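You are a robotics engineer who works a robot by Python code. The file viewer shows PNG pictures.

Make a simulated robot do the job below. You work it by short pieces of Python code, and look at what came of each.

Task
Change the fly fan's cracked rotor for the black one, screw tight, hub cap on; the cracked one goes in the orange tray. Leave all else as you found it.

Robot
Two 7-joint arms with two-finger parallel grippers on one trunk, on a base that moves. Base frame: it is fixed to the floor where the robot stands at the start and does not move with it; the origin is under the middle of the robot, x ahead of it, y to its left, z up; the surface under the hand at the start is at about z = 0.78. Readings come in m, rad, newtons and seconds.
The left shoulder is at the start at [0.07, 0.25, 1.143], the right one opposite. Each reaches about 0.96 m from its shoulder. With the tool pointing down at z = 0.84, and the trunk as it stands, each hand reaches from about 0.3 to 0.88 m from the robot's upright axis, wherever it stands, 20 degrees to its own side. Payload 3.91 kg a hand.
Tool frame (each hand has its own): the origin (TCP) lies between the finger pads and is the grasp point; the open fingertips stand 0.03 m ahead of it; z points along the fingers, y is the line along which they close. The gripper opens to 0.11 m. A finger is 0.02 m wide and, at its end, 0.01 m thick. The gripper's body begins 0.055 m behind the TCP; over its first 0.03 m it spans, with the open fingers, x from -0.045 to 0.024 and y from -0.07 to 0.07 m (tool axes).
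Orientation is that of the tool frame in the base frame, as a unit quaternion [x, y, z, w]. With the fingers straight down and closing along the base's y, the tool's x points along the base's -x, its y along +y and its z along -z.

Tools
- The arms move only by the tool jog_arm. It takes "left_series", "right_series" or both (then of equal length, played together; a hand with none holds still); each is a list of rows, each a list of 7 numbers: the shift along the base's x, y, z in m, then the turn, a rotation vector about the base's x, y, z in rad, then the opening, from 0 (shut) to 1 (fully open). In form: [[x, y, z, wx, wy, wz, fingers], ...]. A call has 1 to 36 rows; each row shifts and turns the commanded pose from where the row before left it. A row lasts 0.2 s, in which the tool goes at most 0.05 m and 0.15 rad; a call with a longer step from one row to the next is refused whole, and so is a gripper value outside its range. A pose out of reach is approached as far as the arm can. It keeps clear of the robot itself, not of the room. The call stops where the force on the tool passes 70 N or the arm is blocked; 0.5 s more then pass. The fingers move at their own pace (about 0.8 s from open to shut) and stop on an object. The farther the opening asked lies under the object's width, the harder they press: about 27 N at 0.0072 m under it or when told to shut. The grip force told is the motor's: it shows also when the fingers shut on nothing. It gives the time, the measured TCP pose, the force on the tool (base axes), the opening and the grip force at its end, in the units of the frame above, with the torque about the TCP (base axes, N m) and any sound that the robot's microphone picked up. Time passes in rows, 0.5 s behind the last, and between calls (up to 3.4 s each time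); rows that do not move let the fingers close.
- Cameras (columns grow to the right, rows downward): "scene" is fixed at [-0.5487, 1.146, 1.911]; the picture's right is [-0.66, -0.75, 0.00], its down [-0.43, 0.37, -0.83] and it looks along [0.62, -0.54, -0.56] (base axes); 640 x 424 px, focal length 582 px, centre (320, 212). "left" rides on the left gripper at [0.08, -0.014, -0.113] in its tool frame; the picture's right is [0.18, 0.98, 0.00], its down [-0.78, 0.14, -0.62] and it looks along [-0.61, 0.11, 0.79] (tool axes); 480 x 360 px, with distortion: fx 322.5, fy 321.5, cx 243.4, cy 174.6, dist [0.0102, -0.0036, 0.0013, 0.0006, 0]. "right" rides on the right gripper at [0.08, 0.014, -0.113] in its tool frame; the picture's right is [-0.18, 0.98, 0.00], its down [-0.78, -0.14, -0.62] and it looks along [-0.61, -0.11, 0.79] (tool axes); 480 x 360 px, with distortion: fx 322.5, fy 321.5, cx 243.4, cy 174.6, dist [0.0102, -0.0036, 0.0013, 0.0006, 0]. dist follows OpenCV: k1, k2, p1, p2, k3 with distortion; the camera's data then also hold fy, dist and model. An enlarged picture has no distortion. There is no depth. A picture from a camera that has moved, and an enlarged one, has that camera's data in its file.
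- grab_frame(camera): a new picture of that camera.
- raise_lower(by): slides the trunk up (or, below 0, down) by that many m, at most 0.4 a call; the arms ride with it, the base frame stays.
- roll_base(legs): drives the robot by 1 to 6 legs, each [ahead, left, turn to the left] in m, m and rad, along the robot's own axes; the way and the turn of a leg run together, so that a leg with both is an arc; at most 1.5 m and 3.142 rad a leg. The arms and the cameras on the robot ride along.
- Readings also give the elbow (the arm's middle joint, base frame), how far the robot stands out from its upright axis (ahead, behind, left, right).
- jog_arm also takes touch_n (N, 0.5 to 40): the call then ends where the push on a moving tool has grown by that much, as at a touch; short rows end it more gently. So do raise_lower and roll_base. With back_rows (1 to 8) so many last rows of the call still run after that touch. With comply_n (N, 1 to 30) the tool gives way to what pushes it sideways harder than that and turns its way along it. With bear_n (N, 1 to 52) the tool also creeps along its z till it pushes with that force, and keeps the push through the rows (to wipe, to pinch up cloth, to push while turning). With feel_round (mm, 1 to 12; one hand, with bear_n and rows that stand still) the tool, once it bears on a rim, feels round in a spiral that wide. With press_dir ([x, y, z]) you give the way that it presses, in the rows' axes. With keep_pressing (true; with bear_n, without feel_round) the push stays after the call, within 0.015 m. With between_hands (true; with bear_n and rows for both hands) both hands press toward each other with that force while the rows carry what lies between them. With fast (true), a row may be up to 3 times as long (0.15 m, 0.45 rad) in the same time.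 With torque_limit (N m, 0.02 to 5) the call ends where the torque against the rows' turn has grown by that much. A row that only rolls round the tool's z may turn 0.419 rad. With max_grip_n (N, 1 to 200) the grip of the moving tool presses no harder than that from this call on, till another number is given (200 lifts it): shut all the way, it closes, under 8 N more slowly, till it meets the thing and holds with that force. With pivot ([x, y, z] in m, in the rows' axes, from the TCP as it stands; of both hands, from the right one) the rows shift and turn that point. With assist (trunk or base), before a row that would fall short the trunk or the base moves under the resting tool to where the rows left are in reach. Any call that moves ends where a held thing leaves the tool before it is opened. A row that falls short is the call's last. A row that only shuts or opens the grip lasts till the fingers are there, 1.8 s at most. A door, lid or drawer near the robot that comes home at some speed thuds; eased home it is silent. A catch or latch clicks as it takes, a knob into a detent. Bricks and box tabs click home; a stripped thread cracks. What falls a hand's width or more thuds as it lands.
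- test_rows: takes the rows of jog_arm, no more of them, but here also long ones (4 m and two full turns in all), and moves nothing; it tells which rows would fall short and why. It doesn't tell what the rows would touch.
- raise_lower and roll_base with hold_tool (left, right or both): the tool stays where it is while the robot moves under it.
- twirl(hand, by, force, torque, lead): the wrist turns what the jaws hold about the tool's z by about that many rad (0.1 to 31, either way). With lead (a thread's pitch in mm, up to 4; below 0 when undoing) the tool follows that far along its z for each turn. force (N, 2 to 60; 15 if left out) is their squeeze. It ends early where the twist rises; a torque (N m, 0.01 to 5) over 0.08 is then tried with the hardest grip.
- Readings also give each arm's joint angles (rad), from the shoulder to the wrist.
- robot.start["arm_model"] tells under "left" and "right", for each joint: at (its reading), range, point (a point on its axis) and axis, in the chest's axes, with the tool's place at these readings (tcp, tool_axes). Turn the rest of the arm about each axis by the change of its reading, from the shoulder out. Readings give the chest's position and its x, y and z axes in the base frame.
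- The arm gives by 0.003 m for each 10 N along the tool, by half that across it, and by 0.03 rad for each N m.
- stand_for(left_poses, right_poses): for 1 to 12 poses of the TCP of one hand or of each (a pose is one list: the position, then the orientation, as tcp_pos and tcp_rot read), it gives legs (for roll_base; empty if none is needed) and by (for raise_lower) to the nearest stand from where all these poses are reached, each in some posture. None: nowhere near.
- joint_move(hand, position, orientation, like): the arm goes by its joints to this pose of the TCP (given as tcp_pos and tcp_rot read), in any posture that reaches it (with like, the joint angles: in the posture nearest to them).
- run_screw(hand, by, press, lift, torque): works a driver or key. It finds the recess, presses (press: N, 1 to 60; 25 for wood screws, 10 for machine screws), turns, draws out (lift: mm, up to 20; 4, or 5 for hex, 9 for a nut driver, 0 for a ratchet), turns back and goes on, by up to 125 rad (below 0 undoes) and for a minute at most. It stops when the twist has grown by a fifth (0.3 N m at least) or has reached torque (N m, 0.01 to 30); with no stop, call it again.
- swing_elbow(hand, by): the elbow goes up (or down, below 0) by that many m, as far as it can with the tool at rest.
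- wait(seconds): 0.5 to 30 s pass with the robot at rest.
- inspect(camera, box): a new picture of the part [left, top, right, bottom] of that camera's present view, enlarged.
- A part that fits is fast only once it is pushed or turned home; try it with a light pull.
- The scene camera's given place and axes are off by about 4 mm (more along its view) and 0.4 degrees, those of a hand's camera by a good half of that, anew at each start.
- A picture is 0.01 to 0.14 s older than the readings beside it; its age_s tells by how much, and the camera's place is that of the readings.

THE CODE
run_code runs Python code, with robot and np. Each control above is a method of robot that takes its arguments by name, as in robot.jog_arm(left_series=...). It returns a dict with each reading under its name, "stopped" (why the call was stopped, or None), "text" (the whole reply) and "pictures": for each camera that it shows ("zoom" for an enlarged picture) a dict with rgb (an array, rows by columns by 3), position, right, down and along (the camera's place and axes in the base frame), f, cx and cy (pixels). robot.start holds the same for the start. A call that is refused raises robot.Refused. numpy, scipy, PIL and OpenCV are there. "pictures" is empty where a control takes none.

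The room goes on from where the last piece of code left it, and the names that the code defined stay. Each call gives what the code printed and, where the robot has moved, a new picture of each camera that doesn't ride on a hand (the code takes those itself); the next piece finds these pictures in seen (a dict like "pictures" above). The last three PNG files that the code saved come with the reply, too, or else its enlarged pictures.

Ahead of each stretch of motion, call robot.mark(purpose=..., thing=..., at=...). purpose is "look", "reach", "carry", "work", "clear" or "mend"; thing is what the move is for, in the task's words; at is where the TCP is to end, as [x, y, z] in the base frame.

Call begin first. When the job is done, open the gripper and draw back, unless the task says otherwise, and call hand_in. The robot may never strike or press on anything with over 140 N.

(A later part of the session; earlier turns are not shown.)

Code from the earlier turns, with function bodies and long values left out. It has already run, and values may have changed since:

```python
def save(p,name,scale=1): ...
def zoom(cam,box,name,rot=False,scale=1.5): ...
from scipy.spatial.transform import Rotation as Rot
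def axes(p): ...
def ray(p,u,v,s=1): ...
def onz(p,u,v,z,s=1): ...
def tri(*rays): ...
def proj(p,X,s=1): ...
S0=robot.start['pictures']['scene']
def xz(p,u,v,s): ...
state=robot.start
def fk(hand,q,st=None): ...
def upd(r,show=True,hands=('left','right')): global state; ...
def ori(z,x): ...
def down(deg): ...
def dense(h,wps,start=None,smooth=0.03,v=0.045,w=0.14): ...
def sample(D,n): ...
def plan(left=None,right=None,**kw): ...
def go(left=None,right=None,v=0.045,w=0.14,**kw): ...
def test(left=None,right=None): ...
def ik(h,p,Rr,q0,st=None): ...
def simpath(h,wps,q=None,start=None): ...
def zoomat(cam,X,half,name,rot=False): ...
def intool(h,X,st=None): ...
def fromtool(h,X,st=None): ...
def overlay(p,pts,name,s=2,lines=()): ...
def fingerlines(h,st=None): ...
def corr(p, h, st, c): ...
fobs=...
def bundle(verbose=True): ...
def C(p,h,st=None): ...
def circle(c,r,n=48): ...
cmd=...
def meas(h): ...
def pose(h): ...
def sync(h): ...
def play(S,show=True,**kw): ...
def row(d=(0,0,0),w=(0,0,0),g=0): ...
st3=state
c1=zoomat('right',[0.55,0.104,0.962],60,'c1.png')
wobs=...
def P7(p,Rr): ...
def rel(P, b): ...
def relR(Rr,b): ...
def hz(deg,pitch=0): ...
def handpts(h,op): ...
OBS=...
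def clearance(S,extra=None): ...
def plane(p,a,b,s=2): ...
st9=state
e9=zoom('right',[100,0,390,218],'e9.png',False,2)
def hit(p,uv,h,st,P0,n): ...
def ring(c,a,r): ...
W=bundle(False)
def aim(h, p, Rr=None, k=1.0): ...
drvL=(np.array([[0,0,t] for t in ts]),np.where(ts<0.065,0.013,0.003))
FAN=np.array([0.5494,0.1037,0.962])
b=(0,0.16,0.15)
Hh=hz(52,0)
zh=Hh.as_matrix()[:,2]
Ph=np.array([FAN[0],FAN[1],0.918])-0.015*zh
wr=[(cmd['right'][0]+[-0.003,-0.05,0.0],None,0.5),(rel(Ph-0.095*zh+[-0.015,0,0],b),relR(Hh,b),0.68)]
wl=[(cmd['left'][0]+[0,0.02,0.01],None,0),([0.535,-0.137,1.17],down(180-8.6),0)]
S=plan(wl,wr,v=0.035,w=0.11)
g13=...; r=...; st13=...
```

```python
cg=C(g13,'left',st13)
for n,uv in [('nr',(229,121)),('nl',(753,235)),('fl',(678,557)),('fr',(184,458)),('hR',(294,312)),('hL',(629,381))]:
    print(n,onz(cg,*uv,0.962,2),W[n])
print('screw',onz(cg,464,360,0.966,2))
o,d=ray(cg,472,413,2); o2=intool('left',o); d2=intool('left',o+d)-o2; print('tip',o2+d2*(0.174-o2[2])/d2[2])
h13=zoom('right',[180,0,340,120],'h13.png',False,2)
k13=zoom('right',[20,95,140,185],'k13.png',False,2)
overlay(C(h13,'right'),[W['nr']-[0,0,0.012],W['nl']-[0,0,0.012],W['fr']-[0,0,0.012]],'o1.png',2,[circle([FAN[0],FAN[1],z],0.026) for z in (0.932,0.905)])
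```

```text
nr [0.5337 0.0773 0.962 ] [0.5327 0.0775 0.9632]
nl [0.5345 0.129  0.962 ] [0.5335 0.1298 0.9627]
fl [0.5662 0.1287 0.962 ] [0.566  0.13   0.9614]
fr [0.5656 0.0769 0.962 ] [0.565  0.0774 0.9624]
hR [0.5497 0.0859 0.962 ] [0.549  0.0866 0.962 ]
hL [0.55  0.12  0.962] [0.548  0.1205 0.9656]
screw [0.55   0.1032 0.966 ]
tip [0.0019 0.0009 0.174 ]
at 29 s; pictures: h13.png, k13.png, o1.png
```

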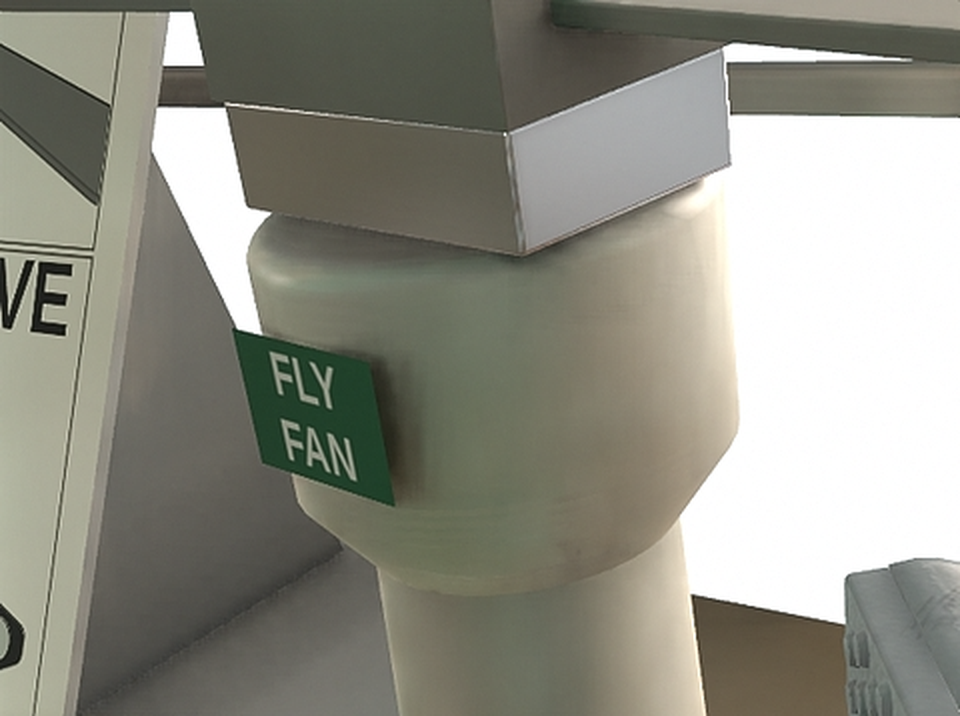

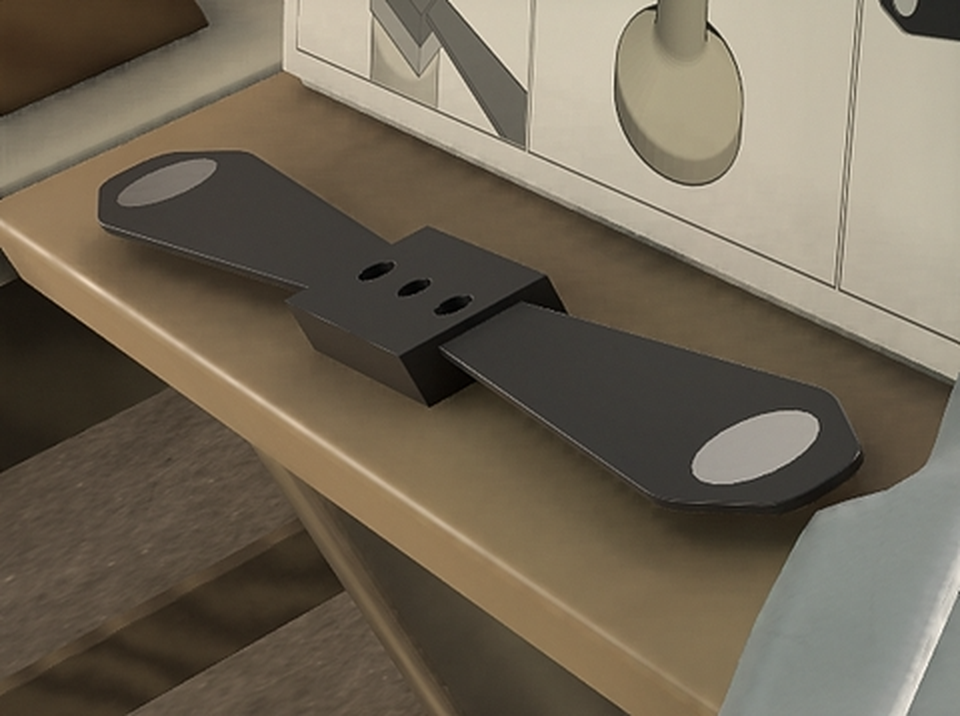

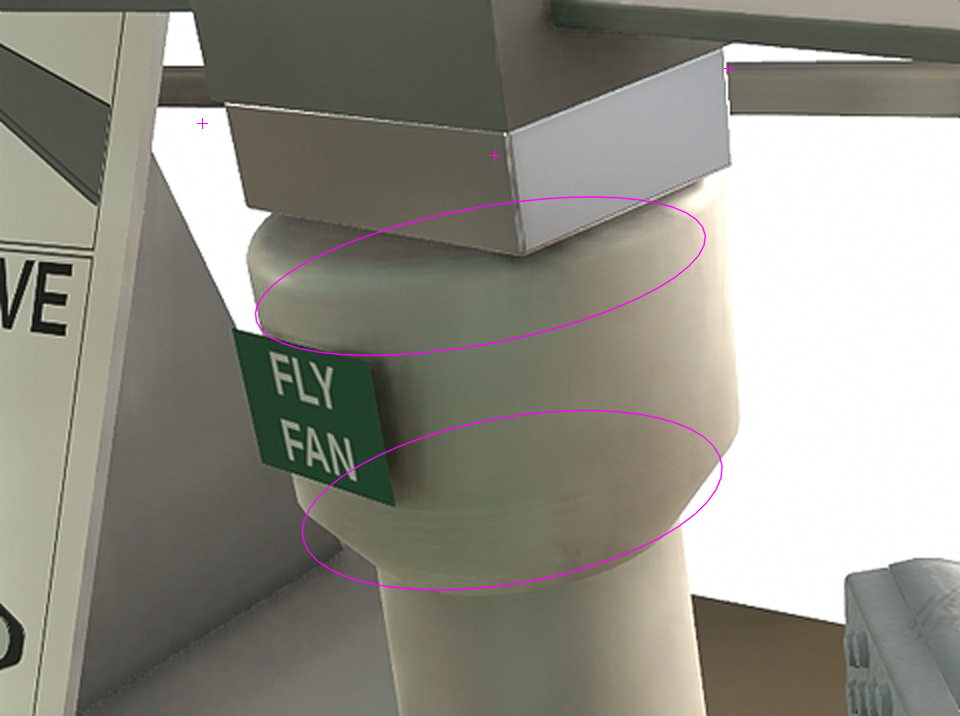

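```python
FAN=np.array([0.550,0.103,0.963]); Ph=np.array([FAN[0],FAN[1],0.920])-0.015*zh
wr=[(Ph-0.06*zh,Hh,0.66),(Ph,Hh,0.64)]; wl=[([0.551,0.1025,1.152],down(180),0)]
S=plan(wl,wr,v=0.025); print(clearance(S,{'left':drvL}))
robot.mark(purpose='reach',thing='fly fan',at=list(map(float,Ph)))
r=play(S); st14=state; print(intool('right',FAN),r['right_elbow'])
g14=zoomat('left',FAN,50,'g14.png')
h14=zoom('right',[100,0,390,218],'h14.png',False,2)
i14=zoom('right',[170,0,290,90],'i14.png',False,2)
```

```text
{('left', 'blade'): (0.014, 5), ('left', 'fan'): (0.027, 5), ('left', 'sign'): (0.158, 5), ('right', 'blade'): (0.014, 2), ('right', 'fan'): (0.004, 5), ('right', 'sign'): (0.119, 5), 'hands': (0.057, 5)}
t 30.5 stopped: None
left [0.5508 0.1034 1.1504] x [-1.    -0.    -0.002] z [ 0.002 -0.002 -1.   ] F [0.7, 0.1, -1.4] M [-0.01, -0.01, -0.02] op 0.0287 gf 26.7 q [1.97, -0.03, -1.559, 1.309, 1.957, -1.667, 1.215]
right [0.5407 0.0889 0.9195] x [ 0.002 -0.001  1.   ] z [ 0.61   0.793 -0.001] F [-0.5, -0.4, 0.3] M [0.01, -0.01, -0.03] op 0.0703 gf 0.0 q [0.176, 0.883, -0.611, 2.199, 0.211, -0.159, -2.541]
   left joints allow a turn about the tool's z of : [4.189, -2.269]
   right joints allow a turn about the tool's z of : [5.411, -2.094]
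[ 0.0435 -0.0013  0.0168] [0.21, -0.3625, 0.8837]
at 30 s; pictures: scene, g14.png, h14.png, i14.png
```

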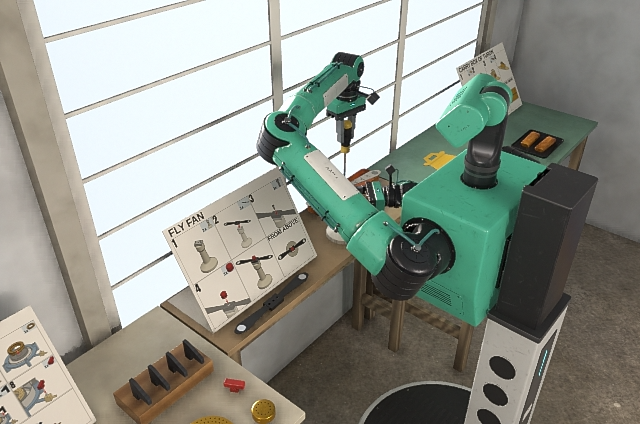

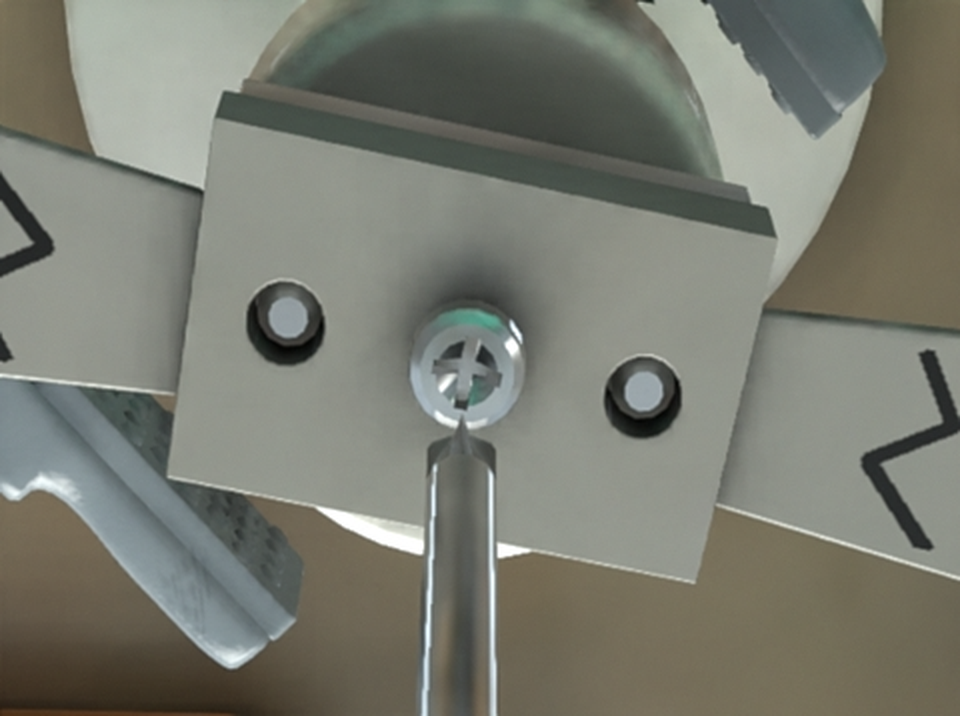

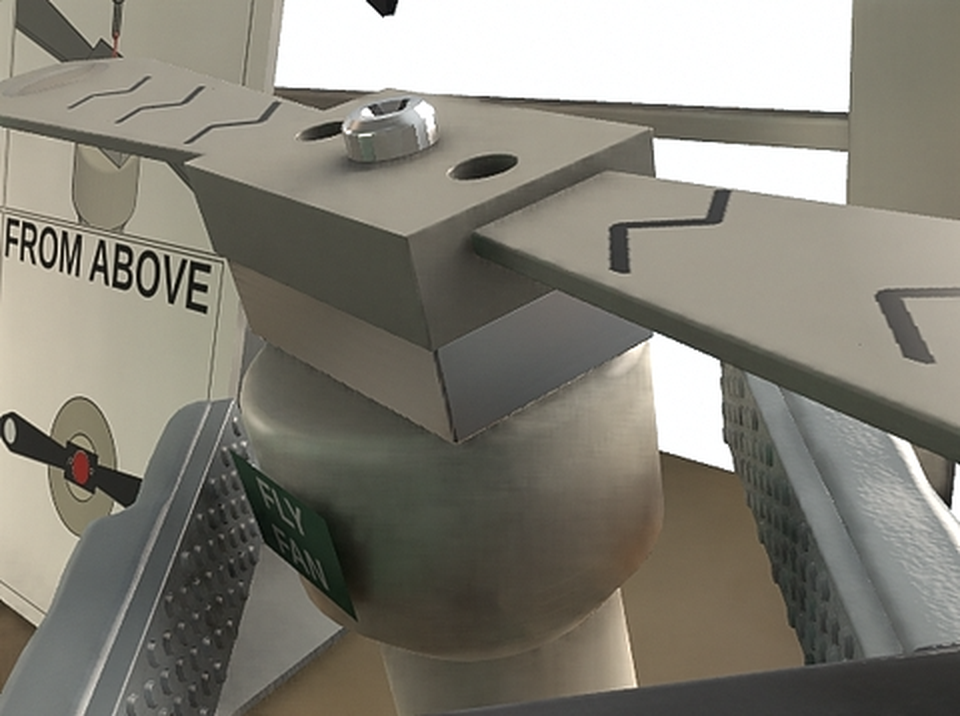

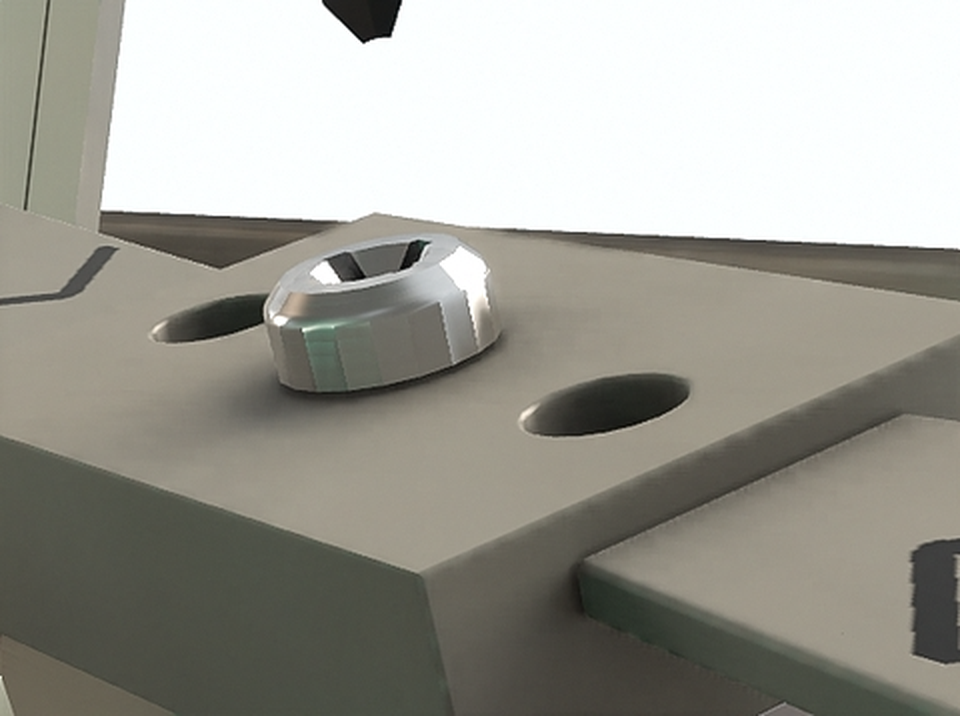

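```python
wobs+=[(n,'left',g14,st14,uv) for n,uv in [('nr',(216,117)),('nl',(777,239)),('fl',(696,583)),('fr',(168,477)),('hR',(286,322)),('hL',(643,396)),('screw',(467,374))]]
wobs+=[(n,'left',g13,st13,uv) for n,uv in [('nr',(229,121)),('nl',(753,235)),('fl',(678,557)),('fr',(184,458)),('screw',(464,360))]]
wobs+=[('nr','right',i14,st14,(421,575)),('fl','right',i14,st14,(377,213)),('nl','right',h14,st14,(186,163)),('fr','right',h14,st14,(652,128)),('hR','right',i14,st14,(604,405)),('screw','right',i14,st14,(376,264)),('screw','right',c1,st3,(498,364))]
W=bundle()
cg=C(g14,'left'); ci=C(i14,'right')
tip,e=tri(ray(cg,462,415,2),ray(ci,377,39,2)); scr,e2=tri(ray(cg,467,374,2),ray(ci,376,264,2))
print(tip,e,scr,e2,'tip in tool',intool('left',tip),'screw in right',intool('right',scr))
```

```text
{'right': array([-0.0009, -0.0021,  0.0016, -0.0046,  0.0022, -0.0037]), 'left': array([ 0.0012, -0.0011, -0.0009, -0.0069,  0.0012, -0.0037])} pad 0.0009807566081321611 rms 1.0856090068861097 max 2.445471656976136
dh [ 0.5241 -0.0051  0.8092]
dt [ 0.5515 -0.1942  0.7817]
fl [0.5649 0.1291 0.9648]
fr [0.5643 0.0774 0.9649]
hL [0.5483 0.1202 0.9655]
hR [0.5482 0.0862 0.965 ]
nl [0.5333 0.1293 0.9648]
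nr [0.5325 0.0776 0.9649]
screw [0.5486 0.1033 0.9692]
[0.5501 0.1022 0.9784] [0.0006, 0.0006] [0.5484 0.1027 0.9694] [0.0001, 0.0001] tip in tool [ 0.0011 -0.0009  0.172 ] screw in right [ 0.0499 -0.0024  0.0156]
at 30 s; pictures: none, as the robot has not moved
```

```python
TIP=intool('left',tip); FAN=np.array([0.5486,0.1031,0.965])
dR=meas('right')[1].apply([0.0005,-0.0024,0.001]); dL=scr+[0,0,0.005]-tip
r=play({'left_series':[row(dL/2),row(dL/2),row(),row()],'right_series':[row(dR/2,g=0.6),row(dR/2,g=0.55),row(g=0.45),row(g=0.0)]}); st15=state
g15=zoomat('left',FAN,50,'g15.png')
i15=zoom('right',[170,0,290,90],'i15.png',False,2)
```

```text
t 32.1 stopped: None
left [0.549  0.1045 1.148 ] x [-1.    -0.    -0.002] z [ 0.002 -0.002 -1.   ] F [0.6, -0.7, -0.7] M [0.02, 0.01, -0.01] op 0.0287 gf 27.3 q [1.967, -0.021, -1.559, 1.325, 1.953, -1.662, 1.222]
right [0.5404 0.0912 0.9205] x [-0.001  0.003  1.   ] z [ 0.613  0.79  -0.001] F [3.3, -0.3, 1.2] M [-0.1, 0.05, 0.07] op 0.0538 gf 26.9 q [0.18, 0.874, -0.614, 2.204, 0.202, -0.169, -2.545]
   left_mean force : [-0.09, 0.01, -0.61]
   right_mean force : [3.17, 0.08, 0.58]
   left joints allow a turn about the tool's z of : [4.189, -2.269]
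   right joints allow a turn about the tool's z of : [5.236, -1.92]
at 32 s; pictures: scene, g15.png, i15.png
```

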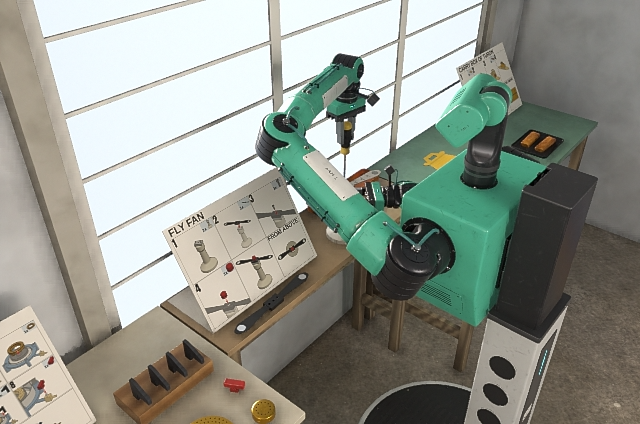

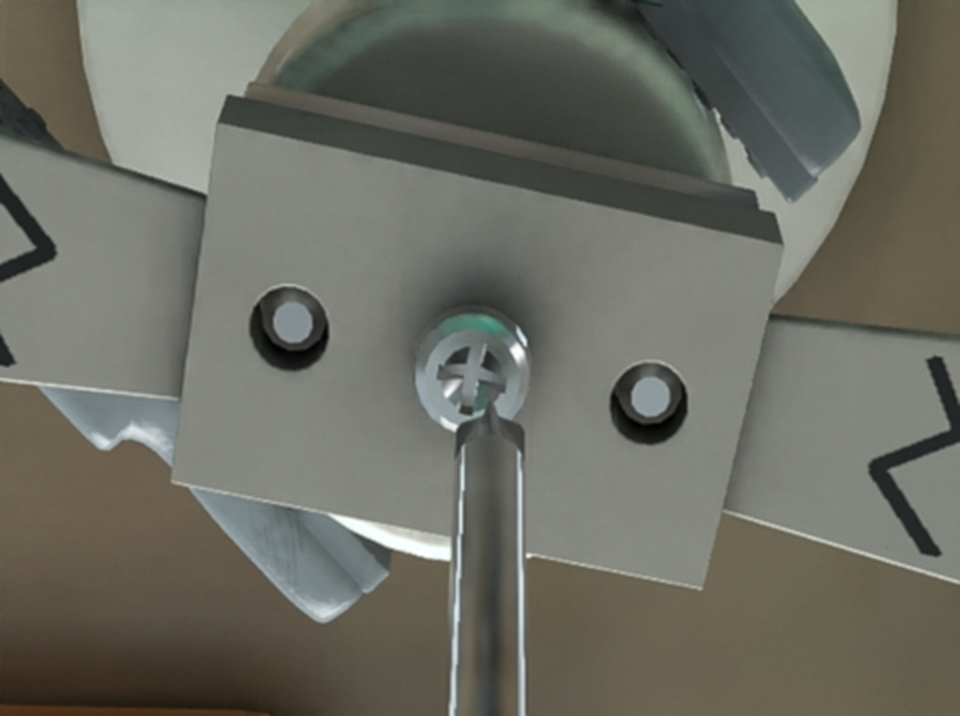

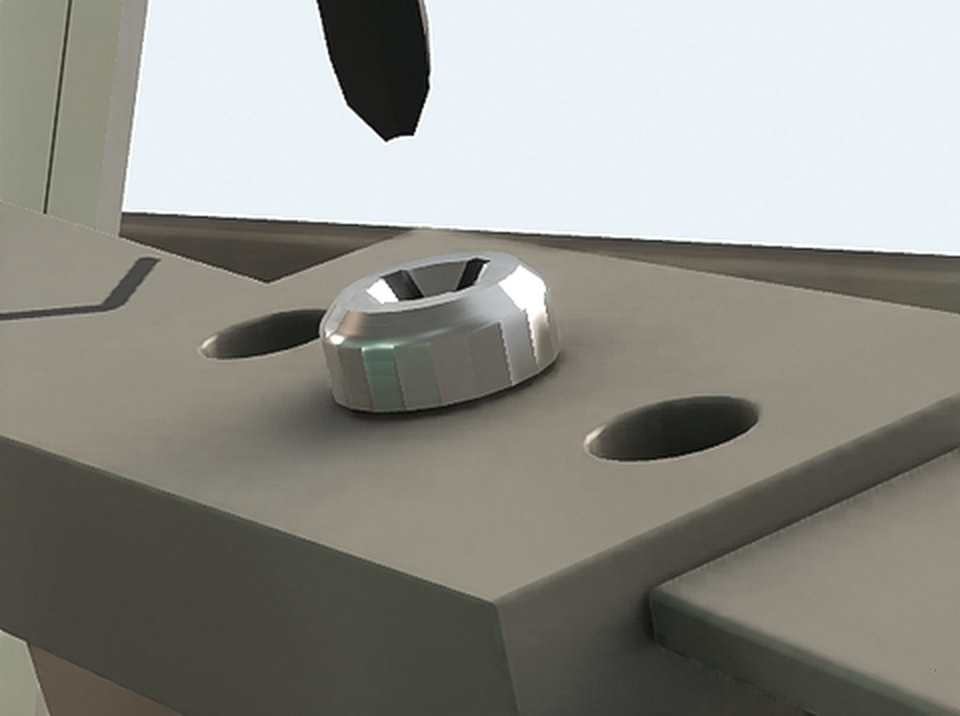

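```python
cg=C(g15,'left'); ci=C(i15,'right')
tip,e=tri(ray(cg,491,394,2),ray(ci,400,138,2)); scr,e2=tri(ray(cg,472,378,2),ray(ci,434,282,2)); print(tip,scr,tip-scr,intool('left',tip))
robot.mark(purpose='work',thing='screw',at=[0.549,0.103,1.142])
dL=scr+[0,0,0.005]-tip
if np.linalg.norm(dL[:2])>0.0012: r=play({'left_series':[row(dL)]})
screwpose=state
r=robot.run_screw(hand='left',by=-19,press=10,lift=4); upd(r); sync('left'); st16=state
g16=zoomat('left',FAN,70,'g16.png')
i16=zoom('right',[170,0,290,90],'i16.png',False,2)
```

```text
[0.5489 0.1043 0.9752] [0.5489 0.1029 0.9693] [-0.0001  0.0014  0.0059] [0.0005 0.0001 0.1728]
t 32.8 stopped: None
left [0.5488 0.1037 1.1477] x [-1.    -0.    -0.002] z [ 0.002 -0.002 -1.   ] F [-0.5, 0.3, -0.9] M [0.0, -0.06, 0.01] op 0.0287 gf 27.1 q [1.967, -0.024, -1.559, 1.325, 1.953, -1.66, 1.223]
   left joints allow a turn about the tool's z of : [4.189, -2.269]
t 95.9 stopped: None
left [0.5463 0.1024 1.1438] x [-0.316 -0.949 -0.004] z [ 0.002  0.004 -1.   ] F [0.7, 0.0, -0.2] M [-0.04, -0.05, 0.02] op 0.0287 gf 27.3 q [1.937, -0.026, -1.527, 1.333, 1.916, -1.684, 2.494]
right [0.5393 0.092  0.9202] x [0.001 0.002 1.   ] z [ 0.61   0.793 -0.002] F [-0.5, 0.7, 0.1] M [0.02, 0.02, 0.04] op 0.0538 gf 27.4 q [0.176, 0.876, -0.613, 2.206, 0.204, -0.169, -2.543]
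   turned : -18.972
at 96 s; pictures: scene, g16.png, i16.png
```

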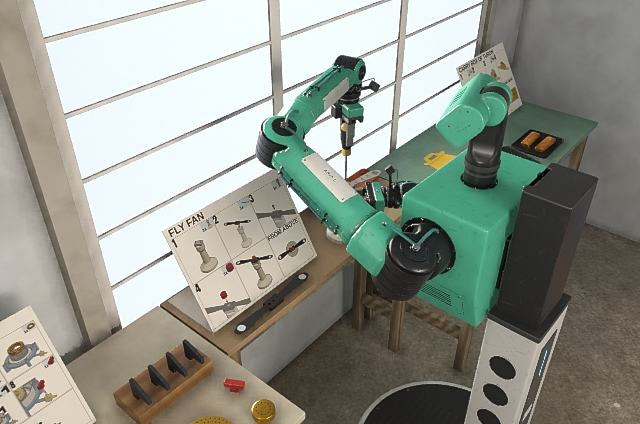

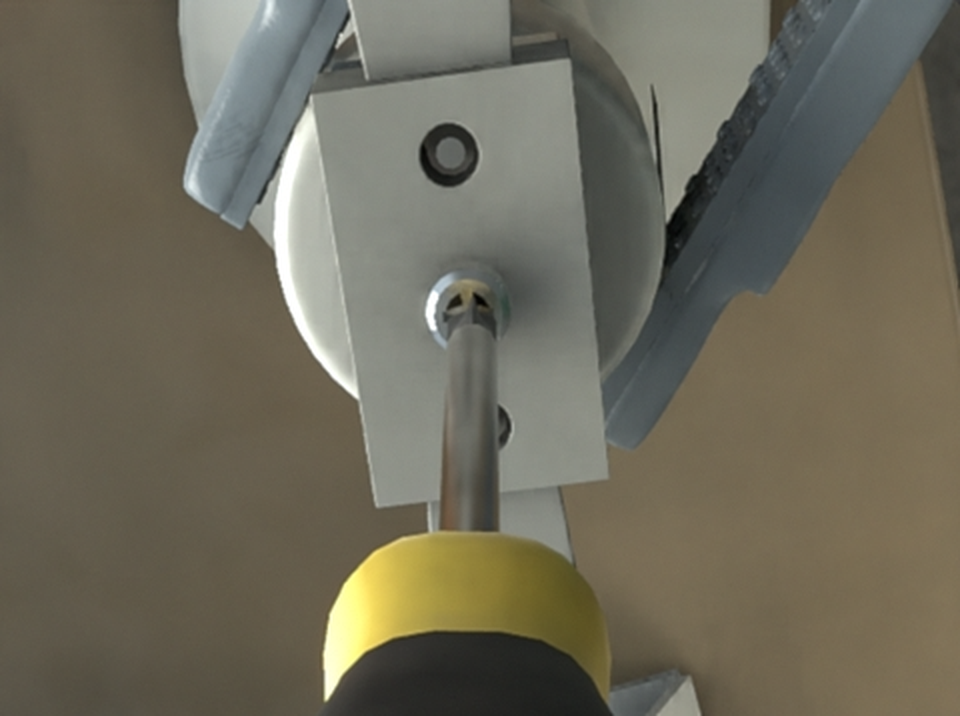

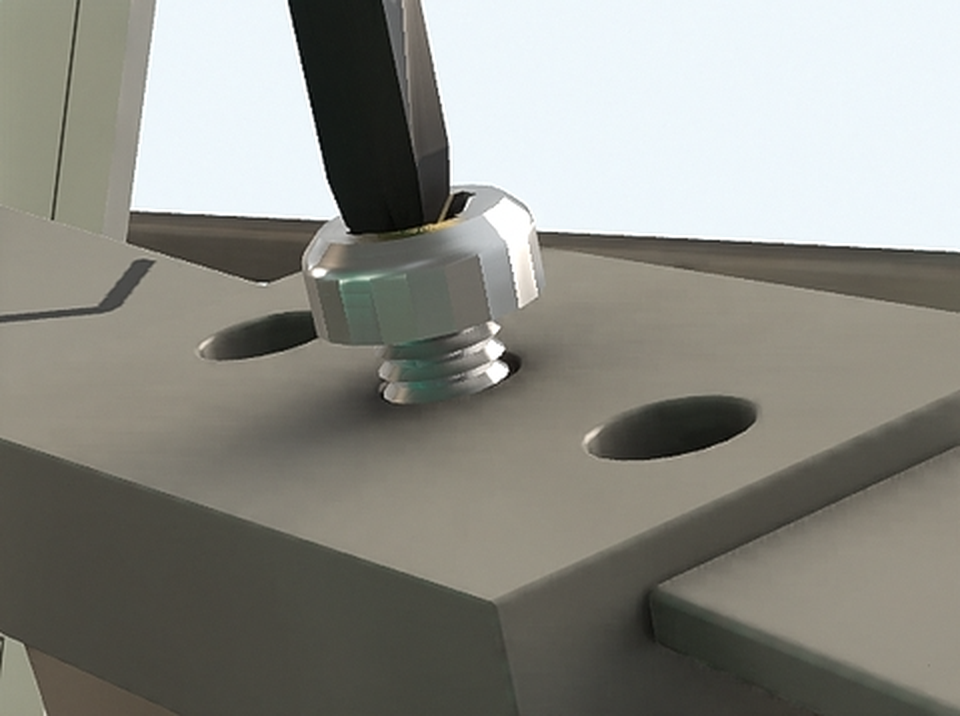

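```python
robot.mark(purpose='clear',thing='screwdriver',at=[0.42,0.72,1.2])
r=play({'left_series':[row([0,0,0.004]),row([0,0,0.008]),row([0,0,0.012]),row([0,0,0.01])]}); st17=state
g17=zoomat('left',FAN,50,'g17.png')
i17=zoom('right',[170,0,290,90],'i17.png',False,2)
```

```text
t 97.1 stopped: None
left [0.5461 0.1036 1.1772] x [-0.316 -0.949 -0.003] z [ 0.     0.003 -1.   ] F [0.5, -0.9, -0.3] M [0.0, 0.04, -0.01] op 0.0287 gf 26.6 q [1.974, -0.038, -1.492, 1.285, 1.941, -1.737, 2.475]
   left joints allow a turn about the tool's z of : [5.411, -0.873]
at 97 s; pictures: scene, g17.png, i17.png
```

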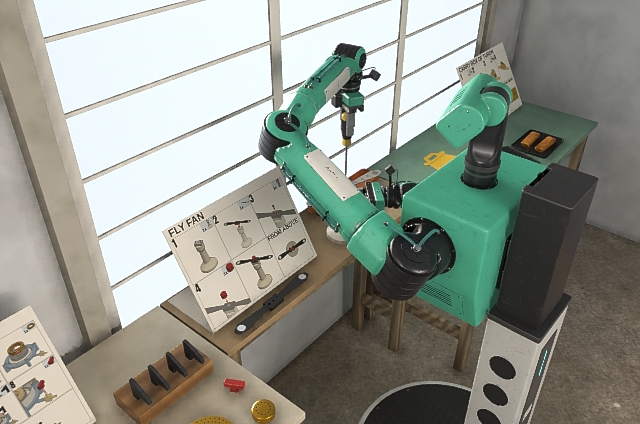

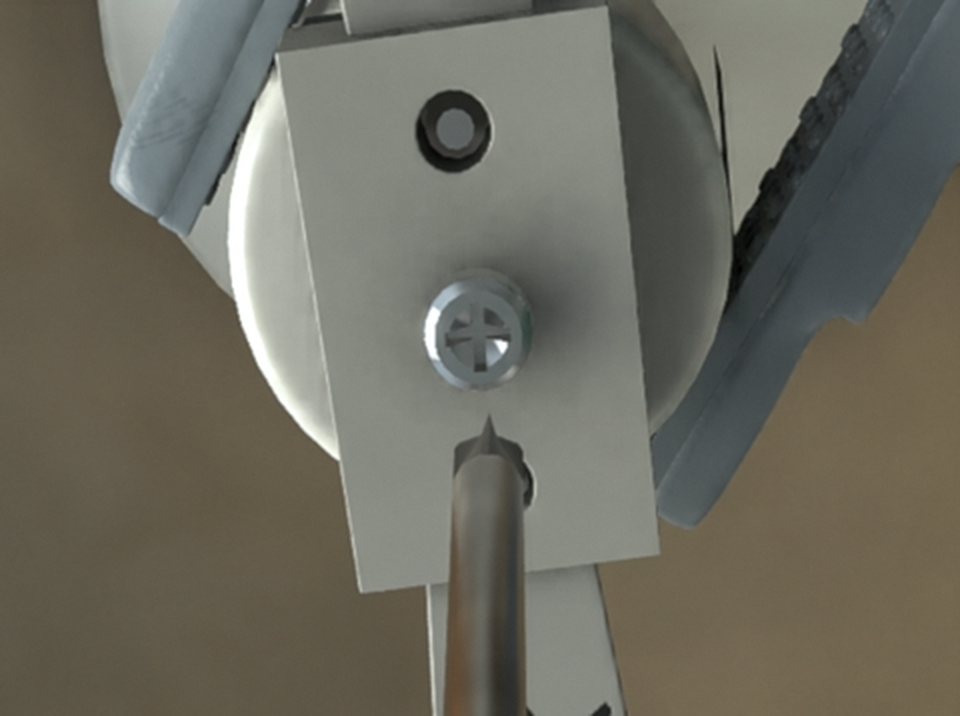

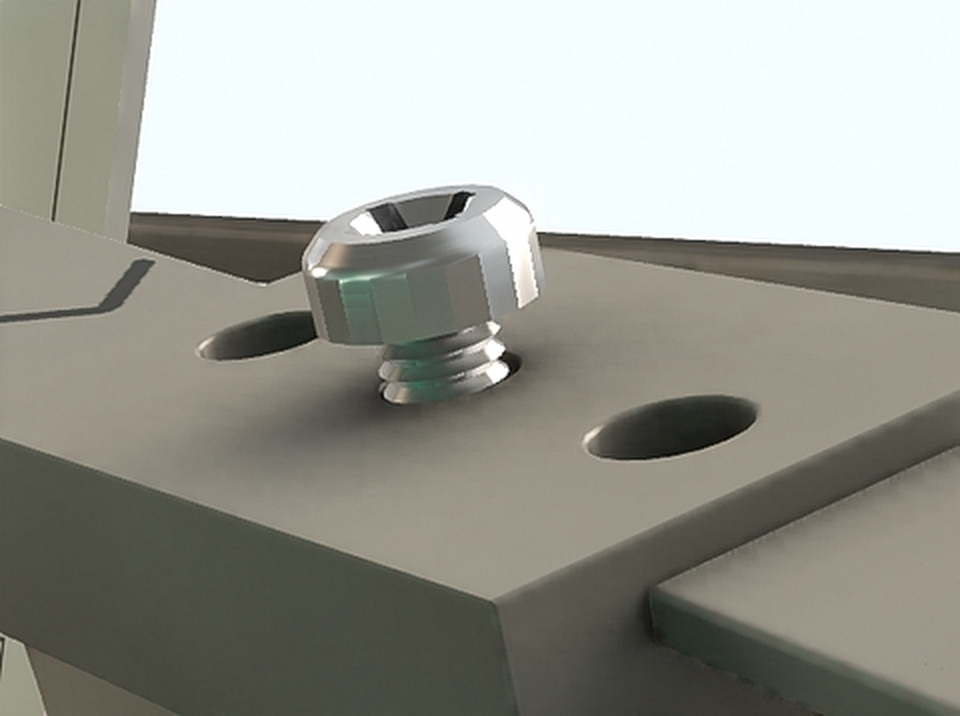

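```python
scr,e2=tri(ray(C(g17,'left'),478,337,2),ray(C(i17,'right'),417,214,2)); print(scr,e2)
PARK=np.array([0.42,0.72,1.2])
wl=[([0.50,0.3,1.22],down(220),0),(PARK,down(190),0)]
p0=cmd['right'][0]
Rs=down(89)
wr=[(p0-0.055*zh+[-0.01,0,0],None,0.64),([0.45,0.035,0.965],hz(82,8),0.5),([0.46,0.05,1.03],hz(92,45),0.35),([scr[0],scr[1],1.04],Rs,0.22)]
simpath('right',wr); simpath('left',wl)
S=plan(wl,wr)
for rw in S['right_series'][:3]: rw[6]=0.64
print(clearance(S,{'left':drvL}),len(S['left_series'])); print(np.array(S['right_series']).round(3))
print(robot.test_rows(**S)['text'])
```

```text
[0.5482 0.1029 0.9726] [0.0009, 0.0009]
0 [0.4956 0.0501 0.9205] q [-0.07  0.96 -0.44  2.3   0.18 -0.1  -2.53] err 0.0 elbow [ 0.16 -0.4   0.91]
1 [0.45  0.035 0.965] q [ 0.71  1.39 -1.14  2.28 -0.22  0.39 -1.81] err 0.003 elbow [ 0.23 -0.45  1.08]
2 [0.46 0.05 1.03] q [ 1.4   1.22 -1.31  2.28 -1.2   0.98 -0.5 ] err 0.003 elbow [ 0.31 -0.42  1.12]
3 [0.5482 0.1029 1.04  ] q [ 1.73  0.66 -1.54  1.89 -1.41  1.66 -0.17] err 0.0 elbow [ 0.46 -0.26  1.19]
0 [0.5  0.3  1.22] q [ 2.    0.44 -1.43  1.66  2.   -1.84  1.86] err 0.0 elbow [0.34 0.62 1.3 ]
1 [0.42 0.72 1.2 ] q [ 2.22  1.25 -1.73  1.66  1.83 -2.    0.49] err 0.0 elbow [0.1  0.8  1.23]
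{('left', 'blade'): (0.044, 0), ('left', 'fan'): (0.045, 0), ('left', 'sign'): (0.12, 2), ('right', 'blade'): (0.009, 2), ('right', 'fan'): (0.004, 0), ('right', 'sign'): (0.133, 16), 'hands': (0.082, 0)} 17
[[-0.016 -0.015  0.     0.     0.     0.     0.64 ]
 [-0.029 -0.028  0.001 -0.003  0.001  0.013  0.64 ]
 [-0.012 -0.004  0.011 -0.033  0.014  0.132  0.64 ]
 [-0.012 -0.004  0.011 -0.033  0.014  0.132  0.566]
 [-0.012 -0.004  0.011 -0.033  0.014  0.132  0.53 ]
 [-0.01  -0.003  0.012 -0.047  0.014  0.118  0.496]
 [ 0.002  0.003  0.013 -0.132  0.007  0.034  0.465]
 [ 0.002  0.003  0.013 -0.132  0.007  0.034  0.434]
 [ 0.002  0.003  0.013 -0.132  0.007  0.034  0.404]
 [ 0.002  0.003  0.013 -0.132  0.007  0.034  0.373]
 [ 0.005  0.005  0.01  -0.133  0.005  0.023  0.344]
 [ 0.015  0.009  0.002 -0.137 -0.001 -0.009  0.322]
 [ 0.015  0.009  0.002 -0.137 -0.001 -0.009  0.299]
 [ 0.015  0.009  0.002 -0.137 -0.001 -0.009  0.276]
 [ 0.015  0.009  0.002 -0.137 -0.001 -0.009  0.254]
 [ 0.015  0.009  0.002 -0.137 -0.001 -0.009  0.231]
 [ 0.008  0.005  0.001 -0.068 -0.001 -0.004  0.22 ]]
every row is in reach
at 97 s; pictures: scene
```

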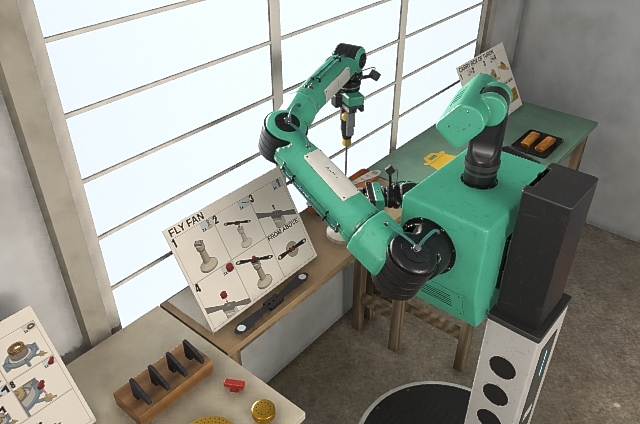

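```python
PARK=np.array([0.43,0.70,1.16])
wl=[([0.49,0.3,1.2],down(220),0),(PARK,down(190),0)]
wr=[(p0-0.05*zh+[-0.006,0,0],None,0.64),([0.465,0.035,0.925],hz(62,0),0.6),([0.445,0.035,0.965],hz(84,8),0.5),([0.46,0.05,1.03],hz(92,45),0.35),([scr[0],scr[1],1.04],Rs,0.22)]
simpath('right',wr); simpath('left',wl)
S=plan(wl,wr)
for rw in S['right_series'][:3]: rw[6]=0.64
cl=clearance(S,{'left':drvL}); print(cl); t=robot.test_rows(**S)['text']; print(t)
if cl[('right','blade')][0]>=0.012 and t.startswith('every'):
    robot.mark(purpose='clear',thing='fly fan',at=[0.465,0.035,0.925])
    r=play({'right_series':[row(g=0.64)]},show=False)
    robot.mark(purpose='reach',thing='screw',at=[0.5485,0.103,0.997])
    r=play(S); st18=state
    i18=zoomat('right',FAN,70,'i18.png')
    R18=robot.grab_frame(camera='right')['pictures']['right']; save(R18,'r18.png',2)
    L18=robot.grab_frame(camera='left')['pictures']['left']; save(L18,'l18.png',2)
```

```text
0 [0.5027 0.054  0.9205] q [-0.03  0.96 -0.47  2.28  0.19 -0.1  -2.53] err 0.0 elbow [ 0.16 -0.39  0.9 ]
1 [0.465 0.035 0.925] q [-0.06  1.16 -0.5   2.3   0.22  0.12 -2.48] err 0.0 elbow [ 0.17 -0.43  0.97]
2 [0.445 0.035 0.965] q [ 0.6   1.38 -1.02  2.27 -0.3   0.43 -1.74] err 0.002 elbow [ 0.22 -0.45  1.07]
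3 [0.46 0.05 1.03] q [ 1.29  1.21 -1.18  2.28 -1.23  1.02 -0.48] err 0.002 elbow [ 0.31 -0.42  1.1 ]
4 [0.5482 0.1029 1.04  ] q [ 1.65  0.65 -1.44  1.89 -1.45  1.73 -0.16] err 0.0 elbow [ 0.46 -0.25  1.17]
0 [0.49 0.3  1.2 ] q [ 1.97  0.46 -1.42  1.72  1.99 -1.82  1.9 ] err 0.0 elbow [0.34 0.63 1.29]
1 [0.43 0.7  1.16] q [ 2.09  1.26 -1.66  1.74  1.81 -1.94  0.55] err 0.0 elbow [0.1  0.81 1.21]
{('left', 'blade'): (0.043, 0), ('left', 'fan'): (0.043, 0), ('left', 'sign'): (0.116, 14), ('right', 'blade'): (0.014, 0), ('right', 'fan'): (0.005, 0), ('right', 'sign'): (0.133, 16), 'hands': (0.079, 0)}
every row is in reach
t 102.4 stopped: None
left [0.4304 0.7031 1.1603] x [-0.984 -0.177  0.004] z [-0.004 -0.004 -1.   ] F [0.3, -0.3, -0.3] M [0.0, 0.0, -0.01] op 0.0287 gf 27.2 q [1.97, 1.257, -1.504, 1.742, 1.785, -1.988, 0.567]
right [0.5473 0.1035 1.0401] x [0.013 1.    0.001] z [-0.001  0.001 -1.   ] F [0.2, -0.3, -0.9] M [0.03, 0.01, 0.02] op 0.0245 gf 0.1 q [1.689, 0.668, -1.48, 1.904, -1.429, 1.693, -0.164]
   left joints allow a turn about the tool's z of : [3.491, -2.443]
   right joints allow a turn about the tool's z of : [3.142, -2.793]
at 102 s; pictures: scene, i18.png, r18.png, l18.png
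```

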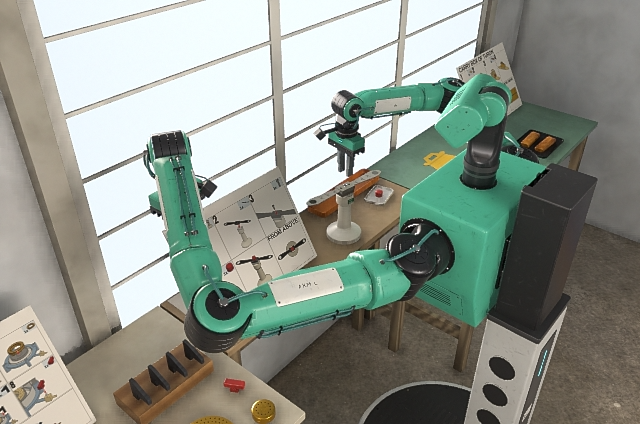

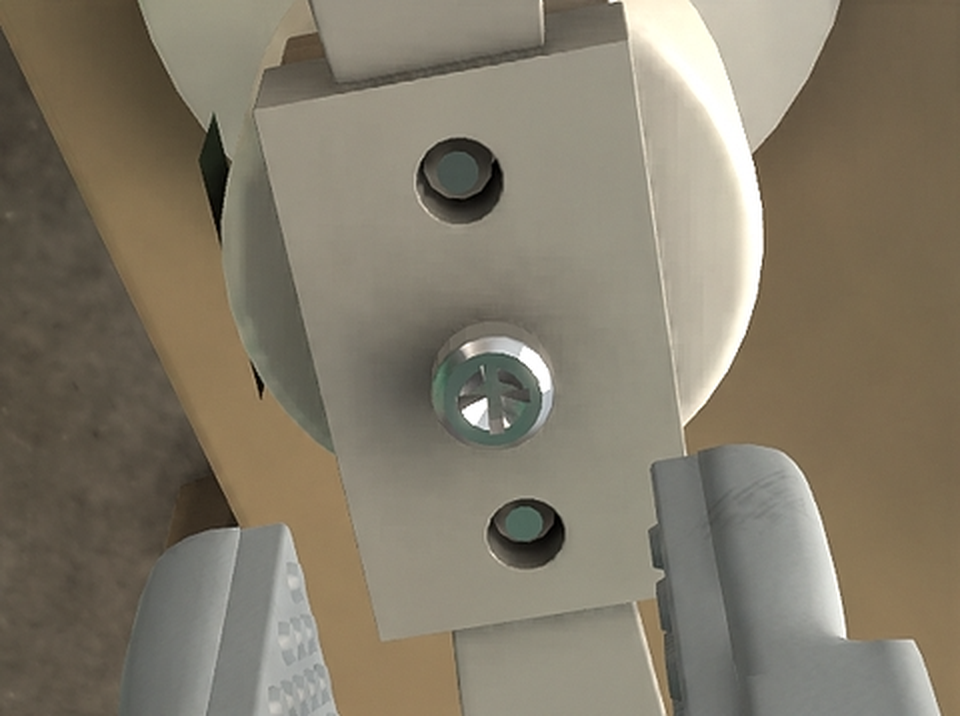

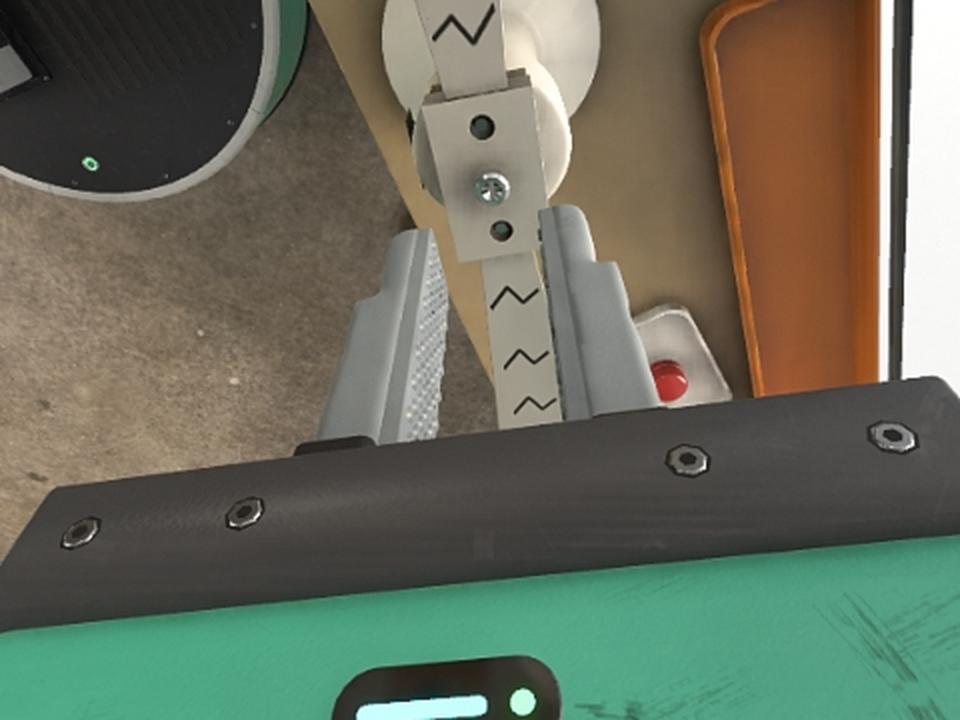

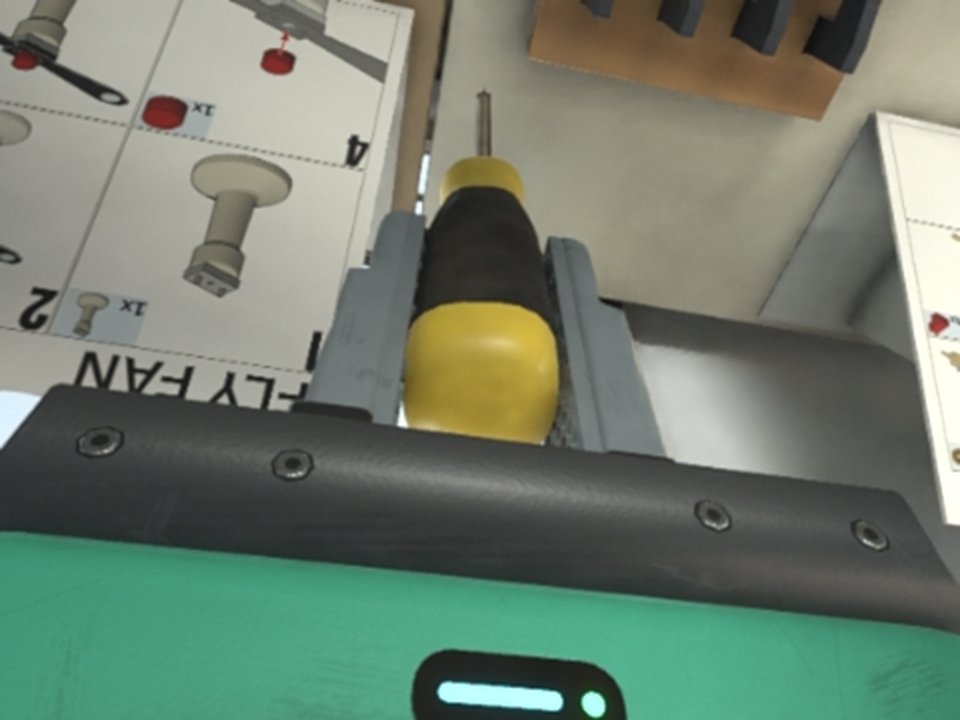

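```python
ci=C(i18,'right')
for n,uv in [('nl',(254,109)),('fl',(629,40)),('nr',(381,641)),('hL',(459,180)),('hR',(526,534))]:
    print(n,onz(ci,*uv,0.965,2),W[n])
sc=onz(ci,494,399,0.9726,2); print('screw',sc)
fobs['right']+=[(i18,st18,0.01,-1,(287,522)),(i18,st18,0.01,1,(650,464))]
p_,R_=aim('right',[sc[0],sc[1],0.9975],Rs,0.5)
r=go(right=[(p_,R_,0.19)],v=0.015); st19=state
i19=zoomat('right',FAN,70,'i19.png')
print(intool('right',sc))
overlay(C(i19,'right'),[fromtool('right',[0,0,meas('right')[0][2]-0.9726])],'o1.png',2,fingerlines('right'))
j19=zoomat('scene',FAN,54,'j19.png')
```

```text
nl [0.5334 0.1284 0.965 ] [0.5333 0.1293 0.9648]
fl [0.5649 0.1281 0.965 ] [0.5649 0.1291 0.9648]
nr [0.5331 0.0767 0.965 ] [0.5325 0.0776 0.9649]
hL [0.5491 0.1194 0.965 ] [0.5483 0.1202 0.9655]
hR [0.549  0.0855 0.965 ] [0.5482 0.0862 0.965 ]
screw [0.549  0.1027 0.9726]
t 103.7 stopped: None
right [0.5494 0.1028 0.998 ] x [ 0.013  1.    -0.001] z [-0.001 -0.001 -1.   ] F [0.0, -0.1, 0.9] M [-0.03, -0.01, 0.0] op 0.0214 gf 0.1 q [1.627, 0.675, -1.513, 1.916, -1.499, 1.642, -0.168]
   right joints allow a turn about the tool's z of : [3.142, -2.793]
[-0.     -0.0004  0.0254]
at 104 s; pictures: scene, i19.png, o1.png, j19.png
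```

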